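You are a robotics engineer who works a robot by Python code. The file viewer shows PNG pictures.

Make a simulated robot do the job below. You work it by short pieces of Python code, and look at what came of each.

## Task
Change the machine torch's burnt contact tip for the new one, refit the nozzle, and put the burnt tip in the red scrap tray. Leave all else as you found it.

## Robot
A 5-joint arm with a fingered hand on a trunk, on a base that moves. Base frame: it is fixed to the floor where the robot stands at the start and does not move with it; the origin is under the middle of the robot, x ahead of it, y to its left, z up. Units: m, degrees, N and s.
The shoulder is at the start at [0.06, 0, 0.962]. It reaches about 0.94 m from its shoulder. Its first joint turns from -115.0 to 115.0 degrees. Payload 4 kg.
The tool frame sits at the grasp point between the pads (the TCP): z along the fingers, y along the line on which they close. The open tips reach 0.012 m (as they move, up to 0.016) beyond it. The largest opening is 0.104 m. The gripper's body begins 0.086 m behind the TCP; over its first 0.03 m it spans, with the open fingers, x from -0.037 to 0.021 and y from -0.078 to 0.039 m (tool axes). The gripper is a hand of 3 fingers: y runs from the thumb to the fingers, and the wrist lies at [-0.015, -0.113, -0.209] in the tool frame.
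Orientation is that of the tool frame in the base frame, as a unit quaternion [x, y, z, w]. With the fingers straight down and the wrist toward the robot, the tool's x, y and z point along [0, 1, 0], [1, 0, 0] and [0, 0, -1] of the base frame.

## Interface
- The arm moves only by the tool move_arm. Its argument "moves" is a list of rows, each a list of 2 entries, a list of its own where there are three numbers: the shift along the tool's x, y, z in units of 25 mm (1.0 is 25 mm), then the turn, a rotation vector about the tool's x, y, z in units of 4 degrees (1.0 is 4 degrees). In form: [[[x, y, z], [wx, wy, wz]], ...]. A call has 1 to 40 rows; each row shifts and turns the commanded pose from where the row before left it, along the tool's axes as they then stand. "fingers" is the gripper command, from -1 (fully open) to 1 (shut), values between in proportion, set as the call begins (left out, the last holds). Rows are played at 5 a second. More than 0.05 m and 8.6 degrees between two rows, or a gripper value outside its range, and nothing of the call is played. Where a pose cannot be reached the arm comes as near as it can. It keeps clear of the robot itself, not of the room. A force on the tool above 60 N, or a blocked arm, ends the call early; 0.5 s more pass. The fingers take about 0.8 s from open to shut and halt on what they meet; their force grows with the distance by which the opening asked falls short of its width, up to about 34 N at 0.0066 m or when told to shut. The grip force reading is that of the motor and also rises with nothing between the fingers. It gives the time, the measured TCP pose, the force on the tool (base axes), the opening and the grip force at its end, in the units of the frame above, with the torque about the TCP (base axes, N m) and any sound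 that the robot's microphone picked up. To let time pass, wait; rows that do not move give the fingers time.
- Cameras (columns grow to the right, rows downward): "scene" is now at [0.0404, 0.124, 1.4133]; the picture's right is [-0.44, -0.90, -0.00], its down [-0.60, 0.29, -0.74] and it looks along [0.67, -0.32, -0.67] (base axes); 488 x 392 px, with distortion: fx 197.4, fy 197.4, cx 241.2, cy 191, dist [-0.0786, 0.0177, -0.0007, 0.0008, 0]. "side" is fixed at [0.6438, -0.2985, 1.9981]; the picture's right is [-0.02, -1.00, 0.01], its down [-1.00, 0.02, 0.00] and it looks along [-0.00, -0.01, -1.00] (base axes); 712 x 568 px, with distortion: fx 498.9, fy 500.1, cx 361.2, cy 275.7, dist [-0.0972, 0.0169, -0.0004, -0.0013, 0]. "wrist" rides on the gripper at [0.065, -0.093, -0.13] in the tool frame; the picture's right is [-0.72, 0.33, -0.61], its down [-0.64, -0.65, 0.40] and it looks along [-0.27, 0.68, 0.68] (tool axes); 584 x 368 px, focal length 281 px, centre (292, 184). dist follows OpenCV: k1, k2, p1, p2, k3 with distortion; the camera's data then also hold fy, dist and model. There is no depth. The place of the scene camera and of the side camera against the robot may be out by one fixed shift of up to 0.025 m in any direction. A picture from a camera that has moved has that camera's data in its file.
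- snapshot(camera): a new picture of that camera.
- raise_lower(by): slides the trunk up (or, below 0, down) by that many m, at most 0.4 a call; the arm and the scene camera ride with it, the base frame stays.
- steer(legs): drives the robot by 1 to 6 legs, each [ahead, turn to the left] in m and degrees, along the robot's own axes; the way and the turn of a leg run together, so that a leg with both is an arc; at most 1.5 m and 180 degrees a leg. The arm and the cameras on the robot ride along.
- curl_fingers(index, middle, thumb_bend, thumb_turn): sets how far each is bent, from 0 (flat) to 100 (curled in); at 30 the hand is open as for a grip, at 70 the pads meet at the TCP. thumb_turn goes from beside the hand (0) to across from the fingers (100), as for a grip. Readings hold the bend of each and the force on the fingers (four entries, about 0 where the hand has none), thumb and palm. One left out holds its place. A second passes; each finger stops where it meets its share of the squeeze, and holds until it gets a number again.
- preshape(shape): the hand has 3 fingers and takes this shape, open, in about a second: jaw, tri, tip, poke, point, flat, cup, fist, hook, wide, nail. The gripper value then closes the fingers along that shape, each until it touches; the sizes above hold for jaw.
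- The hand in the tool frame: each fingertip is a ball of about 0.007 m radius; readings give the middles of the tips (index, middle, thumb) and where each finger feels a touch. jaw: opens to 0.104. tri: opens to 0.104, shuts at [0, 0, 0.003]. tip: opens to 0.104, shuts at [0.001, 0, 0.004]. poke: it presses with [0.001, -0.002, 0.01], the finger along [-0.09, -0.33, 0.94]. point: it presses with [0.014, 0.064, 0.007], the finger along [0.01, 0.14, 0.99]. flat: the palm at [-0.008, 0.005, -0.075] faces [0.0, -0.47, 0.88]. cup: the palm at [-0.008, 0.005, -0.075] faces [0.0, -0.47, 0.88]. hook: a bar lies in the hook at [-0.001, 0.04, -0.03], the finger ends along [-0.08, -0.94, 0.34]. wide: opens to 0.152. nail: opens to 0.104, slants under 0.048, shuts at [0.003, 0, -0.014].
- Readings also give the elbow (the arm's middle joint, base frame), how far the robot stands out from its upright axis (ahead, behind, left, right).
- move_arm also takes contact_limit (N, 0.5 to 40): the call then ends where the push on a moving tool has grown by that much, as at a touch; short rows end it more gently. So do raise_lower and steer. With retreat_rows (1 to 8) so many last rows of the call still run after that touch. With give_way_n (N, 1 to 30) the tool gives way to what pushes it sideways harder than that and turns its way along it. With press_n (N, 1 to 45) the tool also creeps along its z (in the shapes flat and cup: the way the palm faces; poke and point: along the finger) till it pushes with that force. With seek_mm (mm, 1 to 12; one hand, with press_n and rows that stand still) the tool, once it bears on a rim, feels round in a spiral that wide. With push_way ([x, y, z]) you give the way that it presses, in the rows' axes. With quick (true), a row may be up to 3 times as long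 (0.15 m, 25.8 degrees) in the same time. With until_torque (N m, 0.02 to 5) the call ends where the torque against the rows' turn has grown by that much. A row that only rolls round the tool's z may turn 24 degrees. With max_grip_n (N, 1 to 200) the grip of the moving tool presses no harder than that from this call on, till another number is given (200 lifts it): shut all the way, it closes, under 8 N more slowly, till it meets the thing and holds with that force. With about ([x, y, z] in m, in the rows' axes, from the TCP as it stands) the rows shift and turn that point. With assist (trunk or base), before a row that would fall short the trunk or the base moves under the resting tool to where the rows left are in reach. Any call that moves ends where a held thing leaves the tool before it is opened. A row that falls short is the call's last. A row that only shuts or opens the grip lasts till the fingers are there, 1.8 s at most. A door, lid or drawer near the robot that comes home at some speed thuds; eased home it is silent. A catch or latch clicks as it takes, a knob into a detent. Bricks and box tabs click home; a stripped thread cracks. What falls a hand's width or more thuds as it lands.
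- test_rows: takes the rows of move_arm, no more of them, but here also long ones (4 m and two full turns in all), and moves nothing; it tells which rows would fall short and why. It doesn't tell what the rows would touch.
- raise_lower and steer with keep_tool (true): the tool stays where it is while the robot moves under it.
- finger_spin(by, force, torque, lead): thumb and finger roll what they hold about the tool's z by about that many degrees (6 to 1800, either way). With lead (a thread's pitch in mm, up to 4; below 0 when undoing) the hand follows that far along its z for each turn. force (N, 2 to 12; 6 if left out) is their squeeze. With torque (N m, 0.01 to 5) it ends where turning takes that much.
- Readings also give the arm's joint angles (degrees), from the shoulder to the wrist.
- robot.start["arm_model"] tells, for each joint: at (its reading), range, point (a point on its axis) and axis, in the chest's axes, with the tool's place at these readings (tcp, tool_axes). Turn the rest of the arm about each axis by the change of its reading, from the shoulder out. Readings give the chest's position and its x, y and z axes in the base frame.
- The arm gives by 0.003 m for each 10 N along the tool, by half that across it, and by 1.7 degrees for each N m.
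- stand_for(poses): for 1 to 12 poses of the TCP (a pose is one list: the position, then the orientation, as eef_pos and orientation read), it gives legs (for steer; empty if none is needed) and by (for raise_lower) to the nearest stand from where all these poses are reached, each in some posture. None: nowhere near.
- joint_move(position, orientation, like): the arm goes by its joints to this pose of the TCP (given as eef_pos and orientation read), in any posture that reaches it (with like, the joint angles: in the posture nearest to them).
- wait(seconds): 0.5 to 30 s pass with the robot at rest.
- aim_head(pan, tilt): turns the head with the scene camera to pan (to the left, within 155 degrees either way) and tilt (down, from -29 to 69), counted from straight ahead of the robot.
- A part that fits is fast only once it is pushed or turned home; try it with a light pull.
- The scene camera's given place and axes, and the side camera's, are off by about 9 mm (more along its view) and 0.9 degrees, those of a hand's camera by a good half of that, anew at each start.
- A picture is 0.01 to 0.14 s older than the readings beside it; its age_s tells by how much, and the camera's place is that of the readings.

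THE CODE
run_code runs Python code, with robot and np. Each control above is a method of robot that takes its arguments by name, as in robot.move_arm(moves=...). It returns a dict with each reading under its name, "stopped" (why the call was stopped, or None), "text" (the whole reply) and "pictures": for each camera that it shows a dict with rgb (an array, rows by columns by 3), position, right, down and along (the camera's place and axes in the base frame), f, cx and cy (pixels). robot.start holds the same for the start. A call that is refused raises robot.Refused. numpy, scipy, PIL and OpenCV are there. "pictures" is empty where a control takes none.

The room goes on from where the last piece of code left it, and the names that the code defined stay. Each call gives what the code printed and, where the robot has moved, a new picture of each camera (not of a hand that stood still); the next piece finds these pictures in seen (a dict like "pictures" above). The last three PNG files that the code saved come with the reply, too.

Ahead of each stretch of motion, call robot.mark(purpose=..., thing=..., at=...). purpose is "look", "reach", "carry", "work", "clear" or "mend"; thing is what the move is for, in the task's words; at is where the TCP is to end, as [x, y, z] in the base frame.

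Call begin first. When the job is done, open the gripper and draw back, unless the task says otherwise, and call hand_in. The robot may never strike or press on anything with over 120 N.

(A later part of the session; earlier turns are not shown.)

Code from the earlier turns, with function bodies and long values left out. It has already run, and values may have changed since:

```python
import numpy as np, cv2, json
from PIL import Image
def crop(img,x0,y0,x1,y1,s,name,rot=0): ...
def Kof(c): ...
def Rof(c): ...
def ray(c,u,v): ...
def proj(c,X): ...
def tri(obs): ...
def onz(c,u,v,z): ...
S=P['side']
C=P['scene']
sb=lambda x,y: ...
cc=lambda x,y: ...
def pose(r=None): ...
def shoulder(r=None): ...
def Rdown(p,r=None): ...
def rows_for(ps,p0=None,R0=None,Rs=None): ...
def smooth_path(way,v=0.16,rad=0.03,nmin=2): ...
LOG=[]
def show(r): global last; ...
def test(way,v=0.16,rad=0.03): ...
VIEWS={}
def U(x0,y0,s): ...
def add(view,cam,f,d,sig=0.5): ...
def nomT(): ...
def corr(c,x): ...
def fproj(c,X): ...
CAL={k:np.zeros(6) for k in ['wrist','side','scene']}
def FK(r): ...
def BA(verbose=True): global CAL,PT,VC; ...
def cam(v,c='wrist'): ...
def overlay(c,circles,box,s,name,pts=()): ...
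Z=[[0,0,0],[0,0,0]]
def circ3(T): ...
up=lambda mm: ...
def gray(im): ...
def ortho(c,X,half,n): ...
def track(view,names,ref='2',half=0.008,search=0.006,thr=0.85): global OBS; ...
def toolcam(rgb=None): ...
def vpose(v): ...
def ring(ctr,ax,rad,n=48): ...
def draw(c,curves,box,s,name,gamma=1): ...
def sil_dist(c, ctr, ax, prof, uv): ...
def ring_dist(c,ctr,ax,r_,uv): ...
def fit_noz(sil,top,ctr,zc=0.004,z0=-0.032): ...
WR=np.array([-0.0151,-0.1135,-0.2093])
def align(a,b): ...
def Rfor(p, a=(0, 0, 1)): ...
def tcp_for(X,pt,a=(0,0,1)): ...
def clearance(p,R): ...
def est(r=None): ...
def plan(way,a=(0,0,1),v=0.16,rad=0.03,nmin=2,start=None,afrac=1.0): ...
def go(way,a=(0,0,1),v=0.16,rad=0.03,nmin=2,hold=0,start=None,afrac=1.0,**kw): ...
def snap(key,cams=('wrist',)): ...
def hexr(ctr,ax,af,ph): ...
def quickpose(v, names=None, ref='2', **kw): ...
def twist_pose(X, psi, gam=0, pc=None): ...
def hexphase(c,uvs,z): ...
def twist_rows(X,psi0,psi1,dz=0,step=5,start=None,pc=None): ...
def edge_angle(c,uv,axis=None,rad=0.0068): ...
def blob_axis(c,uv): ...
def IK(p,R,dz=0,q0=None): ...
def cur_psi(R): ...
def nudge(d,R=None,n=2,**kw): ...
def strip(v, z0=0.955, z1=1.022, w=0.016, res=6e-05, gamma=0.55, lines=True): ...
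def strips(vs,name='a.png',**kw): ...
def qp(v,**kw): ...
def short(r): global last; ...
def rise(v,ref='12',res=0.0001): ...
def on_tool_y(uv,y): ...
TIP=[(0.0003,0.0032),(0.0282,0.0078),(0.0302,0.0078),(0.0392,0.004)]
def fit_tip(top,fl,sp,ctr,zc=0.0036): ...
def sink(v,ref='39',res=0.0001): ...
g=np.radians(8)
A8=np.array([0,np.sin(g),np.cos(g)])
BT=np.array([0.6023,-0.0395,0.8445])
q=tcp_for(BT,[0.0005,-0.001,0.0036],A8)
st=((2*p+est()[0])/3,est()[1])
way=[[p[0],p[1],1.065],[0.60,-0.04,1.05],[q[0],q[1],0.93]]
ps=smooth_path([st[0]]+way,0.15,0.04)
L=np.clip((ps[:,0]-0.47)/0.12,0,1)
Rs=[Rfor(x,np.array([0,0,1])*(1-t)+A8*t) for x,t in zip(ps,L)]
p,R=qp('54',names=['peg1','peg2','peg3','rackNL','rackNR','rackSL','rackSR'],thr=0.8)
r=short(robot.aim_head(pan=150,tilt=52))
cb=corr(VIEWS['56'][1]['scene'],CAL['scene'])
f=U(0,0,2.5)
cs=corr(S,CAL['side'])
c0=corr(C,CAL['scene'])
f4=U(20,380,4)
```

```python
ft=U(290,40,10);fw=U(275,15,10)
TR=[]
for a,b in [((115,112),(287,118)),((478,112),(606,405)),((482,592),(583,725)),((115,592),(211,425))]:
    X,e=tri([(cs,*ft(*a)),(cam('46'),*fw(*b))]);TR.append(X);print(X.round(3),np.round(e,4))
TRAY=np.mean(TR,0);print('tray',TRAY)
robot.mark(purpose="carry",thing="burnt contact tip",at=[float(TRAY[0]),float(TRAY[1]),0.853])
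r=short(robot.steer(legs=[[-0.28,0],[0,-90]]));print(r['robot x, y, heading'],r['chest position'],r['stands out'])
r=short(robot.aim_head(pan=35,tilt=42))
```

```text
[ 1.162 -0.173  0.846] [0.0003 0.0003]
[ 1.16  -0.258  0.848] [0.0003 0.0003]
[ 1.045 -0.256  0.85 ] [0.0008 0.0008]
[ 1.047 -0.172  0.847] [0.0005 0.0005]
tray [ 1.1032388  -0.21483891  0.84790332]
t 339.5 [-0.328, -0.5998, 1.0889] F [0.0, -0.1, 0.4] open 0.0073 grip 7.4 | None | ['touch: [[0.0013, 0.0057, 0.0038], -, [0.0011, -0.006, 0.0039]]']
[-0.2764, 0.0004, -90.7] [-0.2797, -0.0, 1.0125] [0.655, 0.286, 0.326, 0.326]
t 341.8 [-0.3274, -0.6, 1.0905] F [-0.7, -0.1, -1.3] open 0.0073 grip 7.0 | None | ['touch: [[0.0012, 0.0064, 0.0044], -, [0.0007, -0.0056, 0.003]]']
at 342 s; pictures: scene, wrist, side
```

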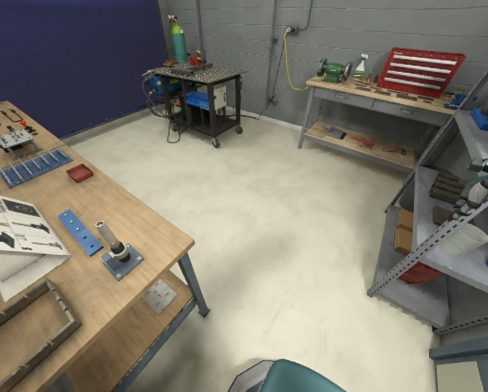

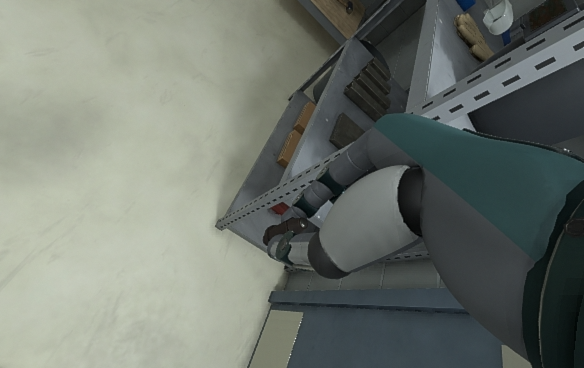

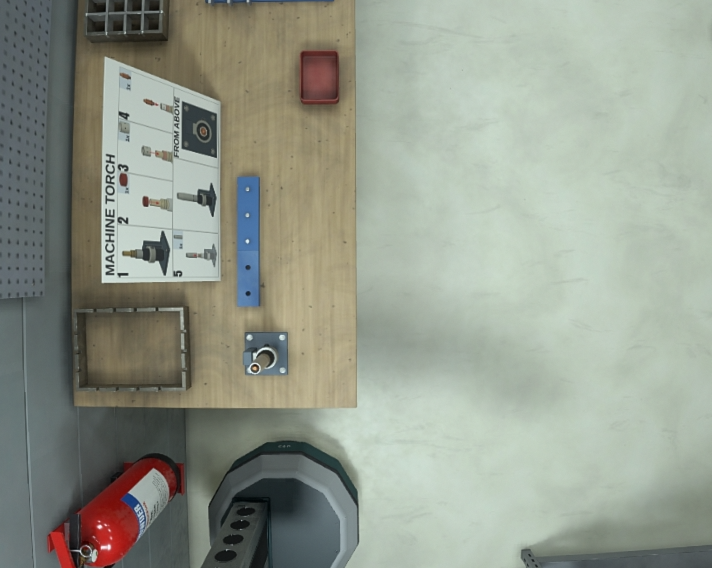

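```python
r=short(robot.steer(legs=[[1.30,98]]));print(r['robot x, y, heading'],r['chest position'],r['stands out'])
snap('57',('wrist','side','scene'))
cs2=corr(VIEWS['57'][1]['side'],CAL['side']);print('hand should be at px',fproj(cs2,est()[0]).round(0),'wrist',fproj(cs2,est()[0]+est()[1]@WR).round(0))
```

```text
t 348.6 [1.1749, -0.7132, 1.0912] F [0.2, 0.9, -0.3] open 0.0073 grip 7.4 | None | ['touch: [[0.0006, 0.0064, 0.0038], -, [0.0007, -0.0058, 0.0024]]']
[0.5748, -0.7569, 8.0] [0.5755, -0.7561, 1.0146] [0.655, 0.286, 0.326, 0.326]
hand should be at px [573. -12.] wrist [652. -42.]
at 349 s; pictures: scene, wrist, side
```

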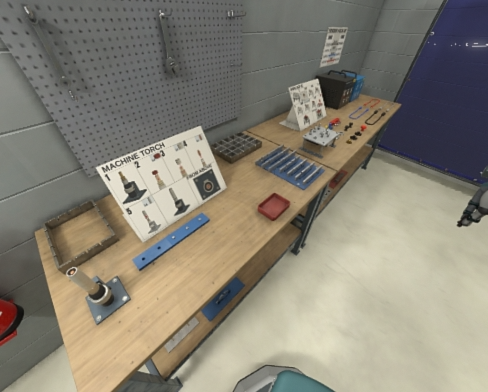

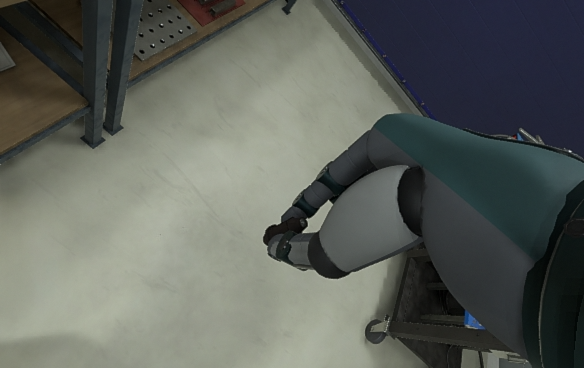

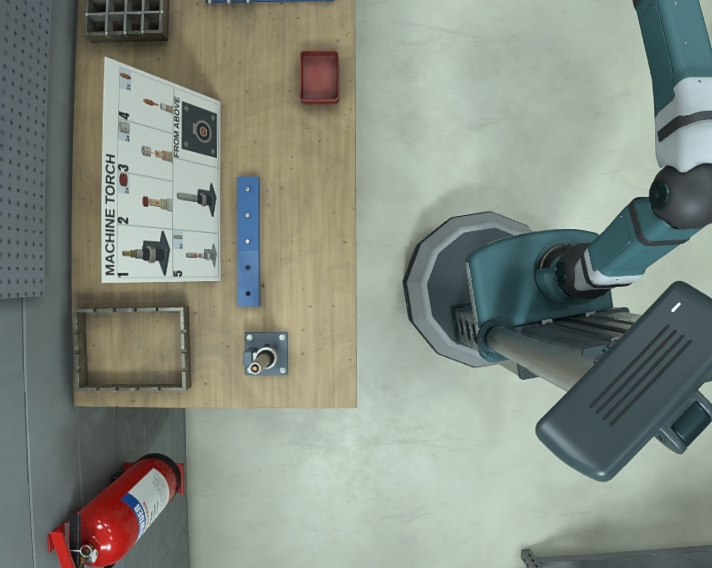

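```python
c57=corr(VIEWS['57'][1]['scene'],CAL['scene']);print('tray predicted',fproj(c57,TRAY).round(1),'seen at',onz(c57,273.5,205,0.848).round(3))
p0,R0=est()
way=[[1.16,-0.42,1.03],[TRAY[0],TRAY[1],0.97],[TRAY[0],TRAY[1],0.895]]
rows,_=plan(way,v=0.18,rad=0.08);print(robot.test_rows(moves=rows)['text'])
r=go(way,v=0.18,rad=0.08)
snap('58')
draw(cam('58'),[np.array(TR+TR[:1])],(150,120,400,340),5,'a.png');
```

```text
tray predicted [273.6 200.7] seen at [ 1.083 -0.229  0.848]
every row is in reach
fingertips at the last pose, as now bent (base frame): [[1.108, -0.205, 0.891], [1.107, -0.221, 0.954], [1.094, -0.222, 0.892]]
rows 18 clearance (0.509, 'cam')
t 353.2 pos [ 1.1031 -0.214   0.8938] tilt [ 0.17 -0.19] F [0.8, -0.2, 0.2] T [0.01, 0.01, 0.0] open 0.0073 grip 7.0 stop None
   tips [[0.0018, 0.0099, 0.0044], [-0.0081, -0.0022, -0.0587], [0.001, -0.0131, 0.0026]] ff [5.4, 0.0, 0.0, 0.1, 5.6, 0.0] q [-39.5, 44.0, 0.0, 73.1, 0.0, 26.0, -0.3] chest [0.5754, -0.756, 1.0146]
    ['touch: [[0.001, 0.0061, 0.0041], -, [0.0011, -0.0054, 0.0029]]', "joints allow a turn about the tool's z of: [0.0, 0.0]"]
at 353 s; pictures: scene, wrist, side, a.png
```

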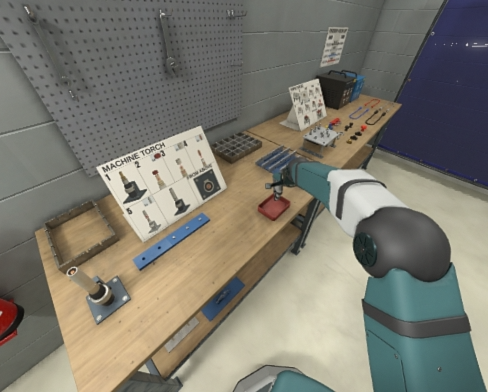

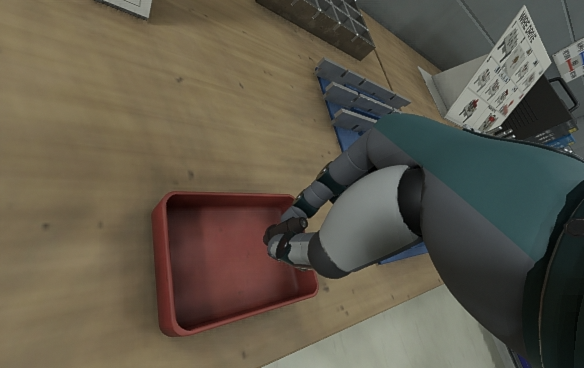

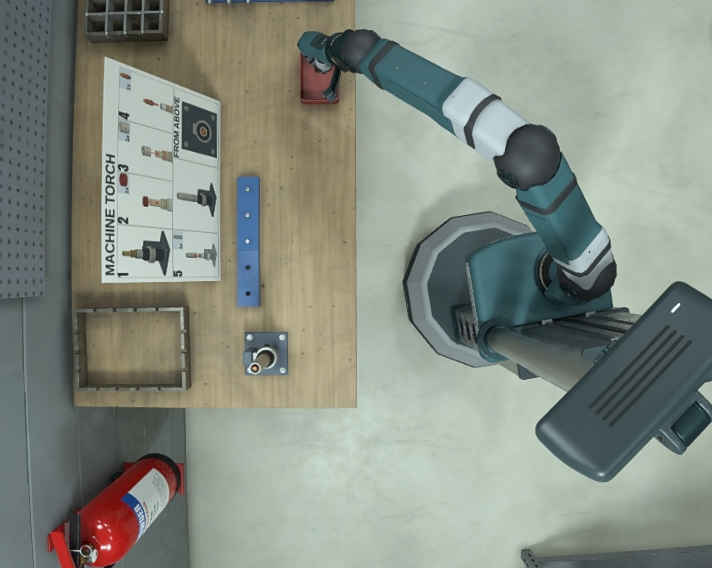

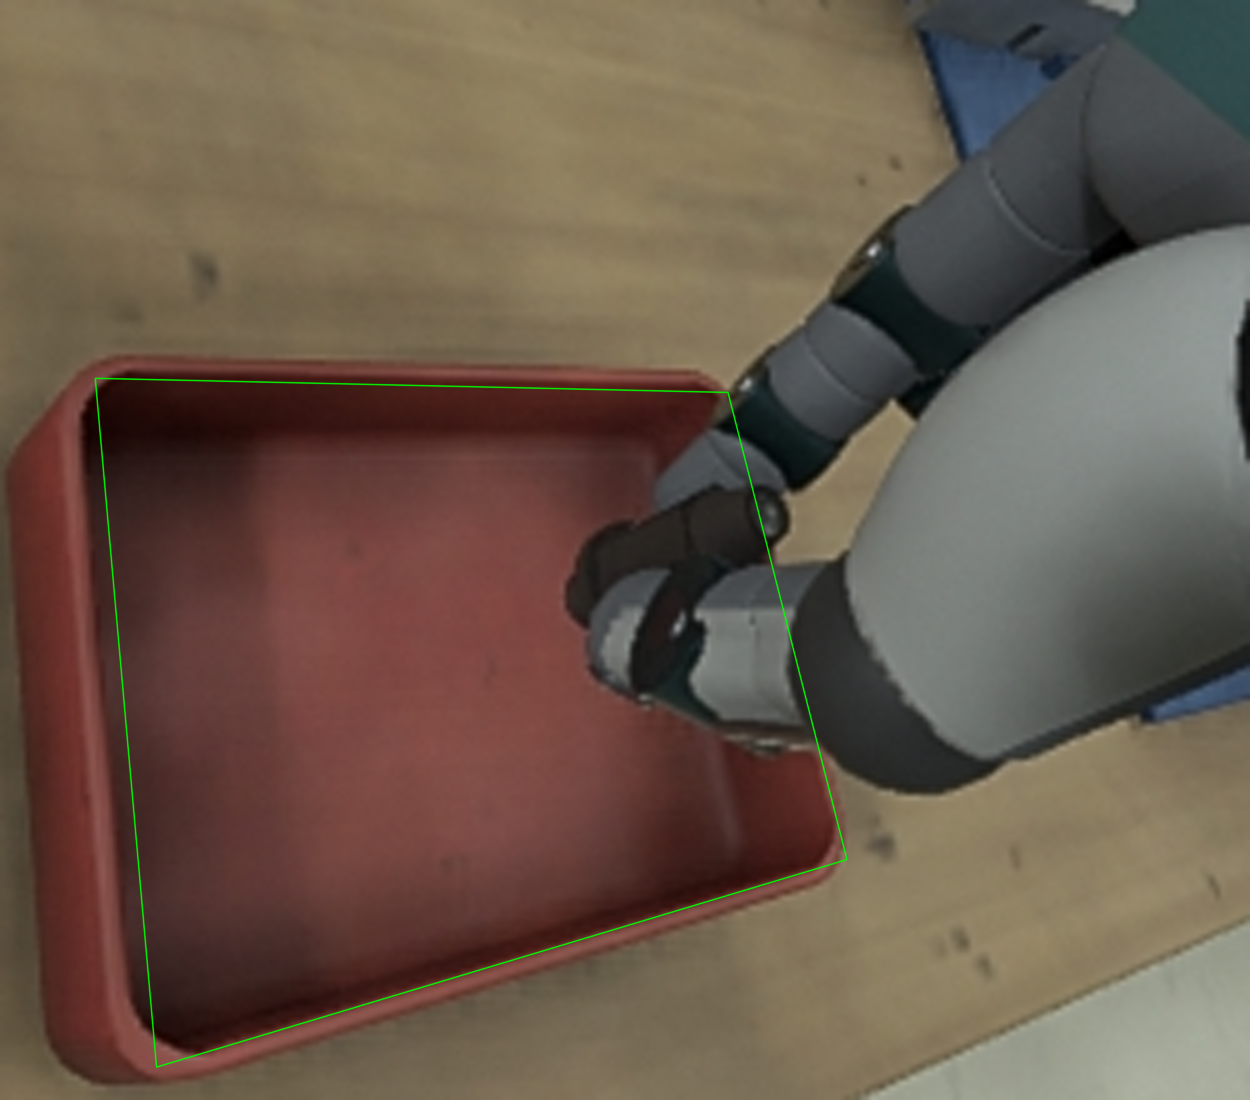

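```python
r=short(robot.move_arm(moves=[up(-5)]*7+[up(-2.5)]*6,contact_limit=3))
assert r['eef_pos'][2]<0.857
robot.mark(purpose="clear",thing="burnt contact tip",at=[1.06,-0.33,1.03])
r=short(robot.move_arm(moves=[Z],fingers=0.4))
p0,_=est()
r=go([[p0[0],p0[1],0.95],[1.07,-0.33,1.03]],v=0.14,rad=0.05)
snap('59',('wrist','side','scene'))
crop(VIEWS['59'][1]['side']['rgb'],290,40,350,115,10,'a.png')
crop(VIEWS['59'][1]['wrist']['rgb'],60,100,320,330,4,'b.png')
```

```text
t 356.5 [1.1023, -0.2137, 0.8478] F [-0.3, -0.7, 0.5] open 0.0096 grip 6.6 | stopped in row 13: the force on the tool changed by as much  | ['touch: [[0.001, 0.006, 0.003], -, [0.0012, -0.0074, 0.0028]]']
t 358.1 [1.103, -0.2151, 0.8487] F [-0.05, 0.11, 0.45] open 0.033 grip 0.1 | None | []
rows 10 clearance (0.509, 'cam')
t 360.6 pos [ 1.0714 -0.3295  1.0304] tilt [0.05 0.1 ] F [-0.2, -0.1, -0.3] T [-0.02, 0.01, 0.01] open 0.033 grip 0.0 stop None
   tips [[0.0003, 0.0221, 0.0035], [-0.0085, -0.0035, -0.0468], [-0.0004, -0.0243, 0.0028]] ff [0.0, 0.0, 0.0, 0.0, 0.0, 0.0] q [-34.5, 18.6, 0.0, 91.3, 0.0, 33.0, 0.0] chest [0.5755, -0.7559, 1.0146]
    ["joints allow a turn about the tool's z of: [0.0, 0.0]"]
at 361 s; pictures: scene, wrist, side, a.png, b.png
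```

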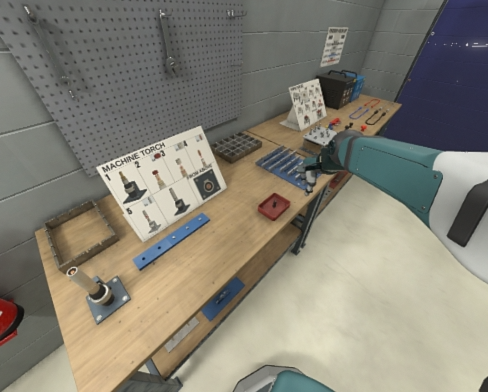

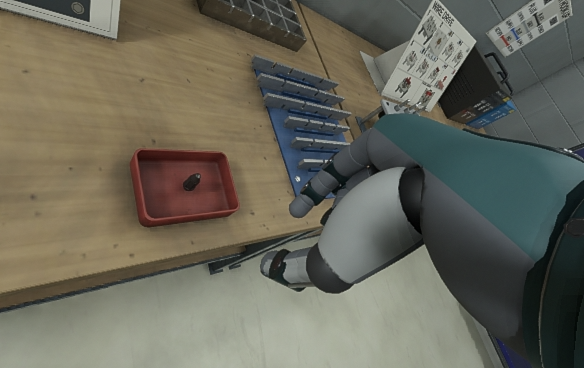

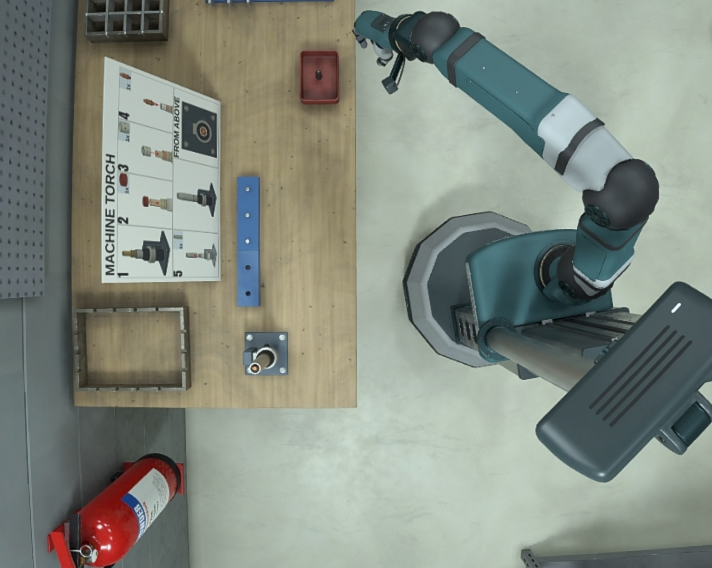

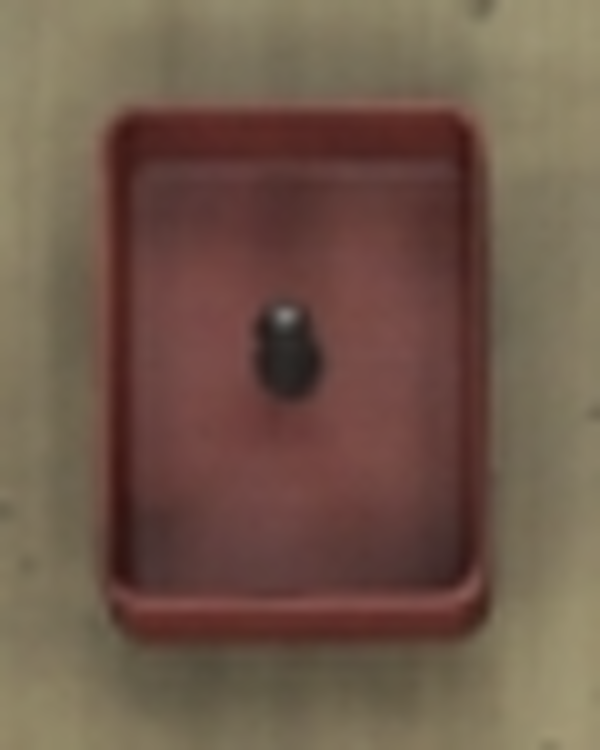

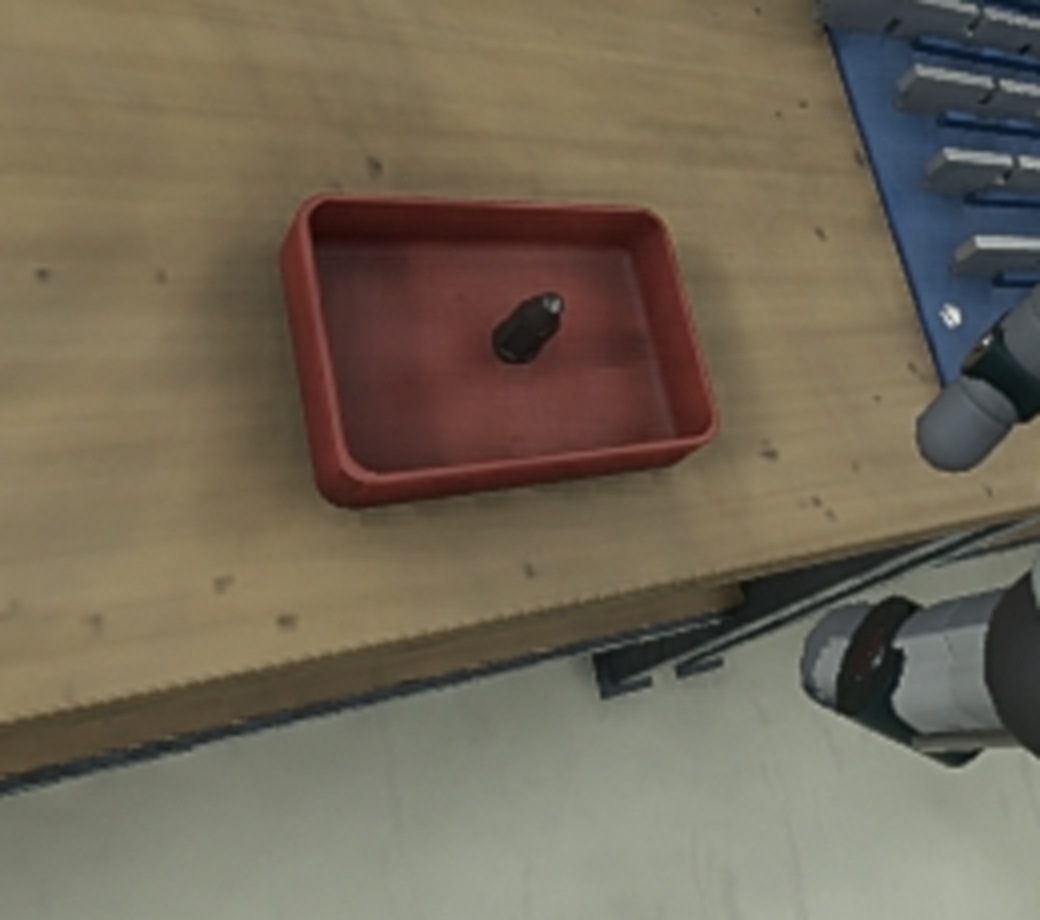

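```python
A=S['rgb'][0:410,60:365];B=VIEWS['59'][1]['side']['rgb'][0:410,60:365]
D=np.clip(np.abs(A.astype(int)-B.astype(int))*3,0,255).astype(np.uint8)
Image.fromarray(cv2.resize(np.hstack([A,B,D]),None,fx=1.7,fy=1.7,interpolation=cv2.INTER_CUBIC)).save('a.png')
Image.fromarray(cv2.resize(np.hstack([S['rgb'][325:385,235:295],VIEWS['59'][1]['side']['rgb'][325:385,235:295]]),None,fx=10,fy=10,interpolation=cv2.INTER_CUBIC)).save('b.png')
print([(r['clock'],l) for r in LOG for l in r['text'].split('\n') if l.startswith('heard')])
```

```text
[(11.6, 'heard: pop'), (318.1, 'heard: snap')]
at 361 s; pictures: a.png, b.png
```

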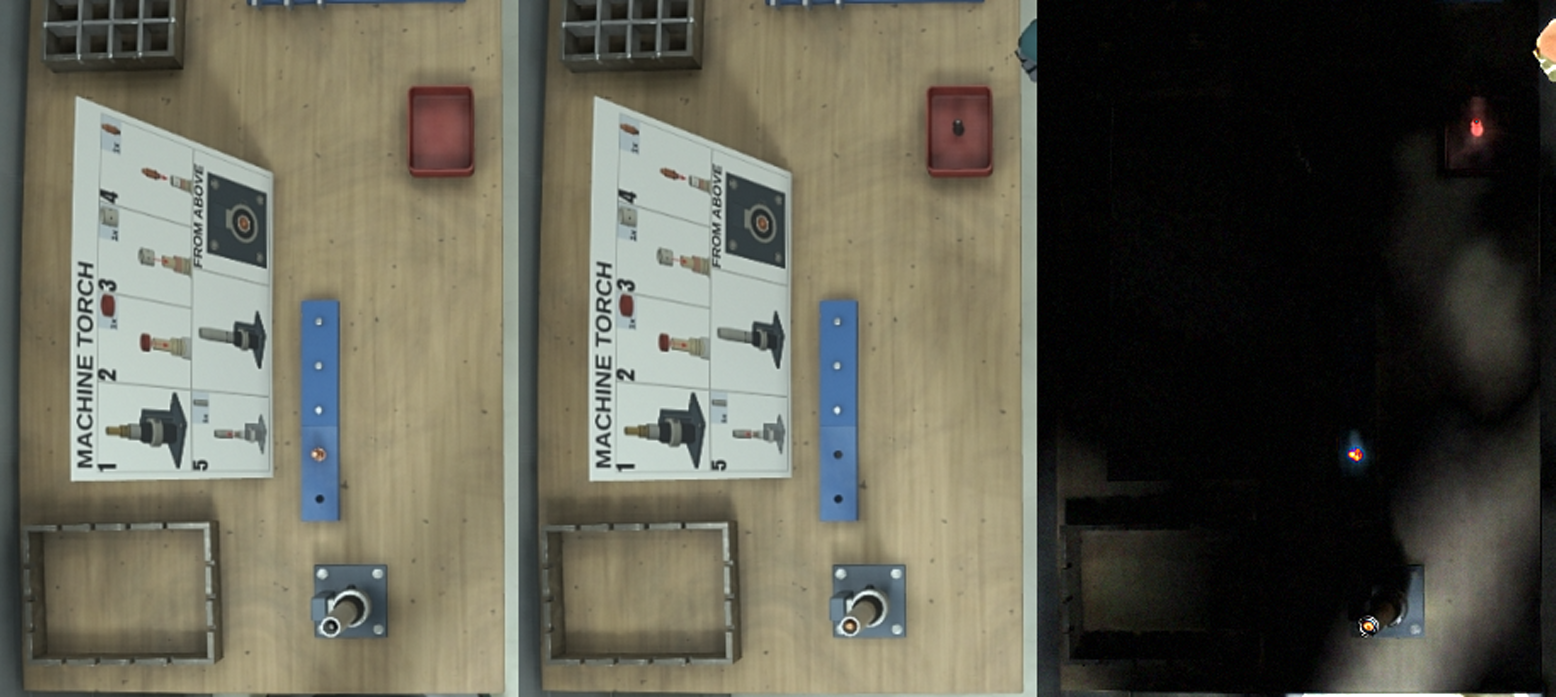

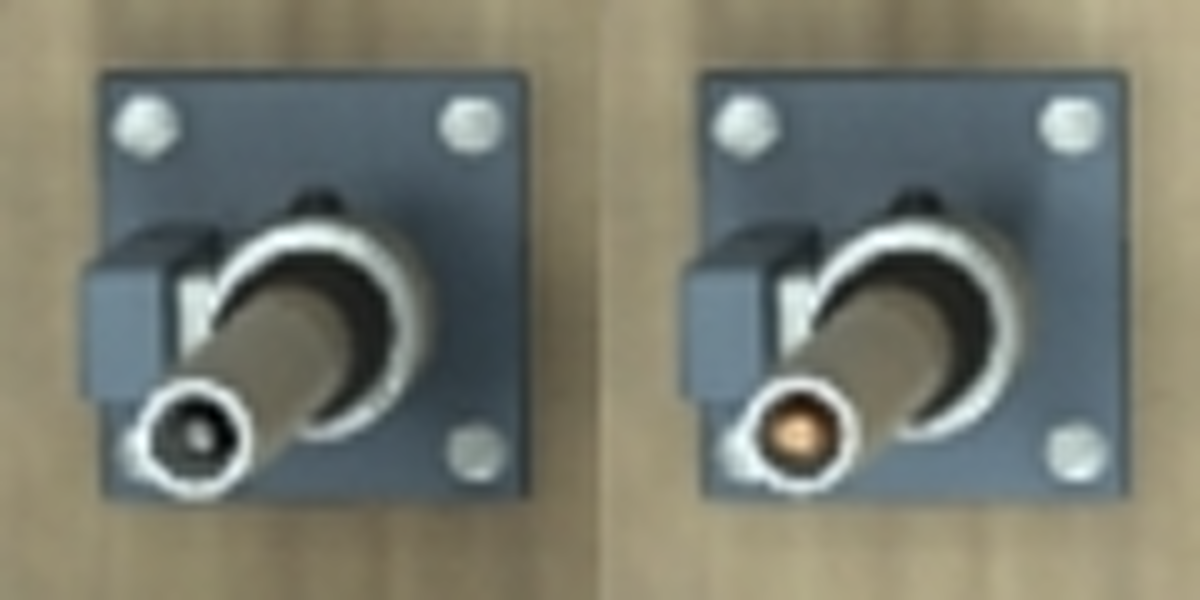

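Request:
hand_in()

```text
Handed in.
```

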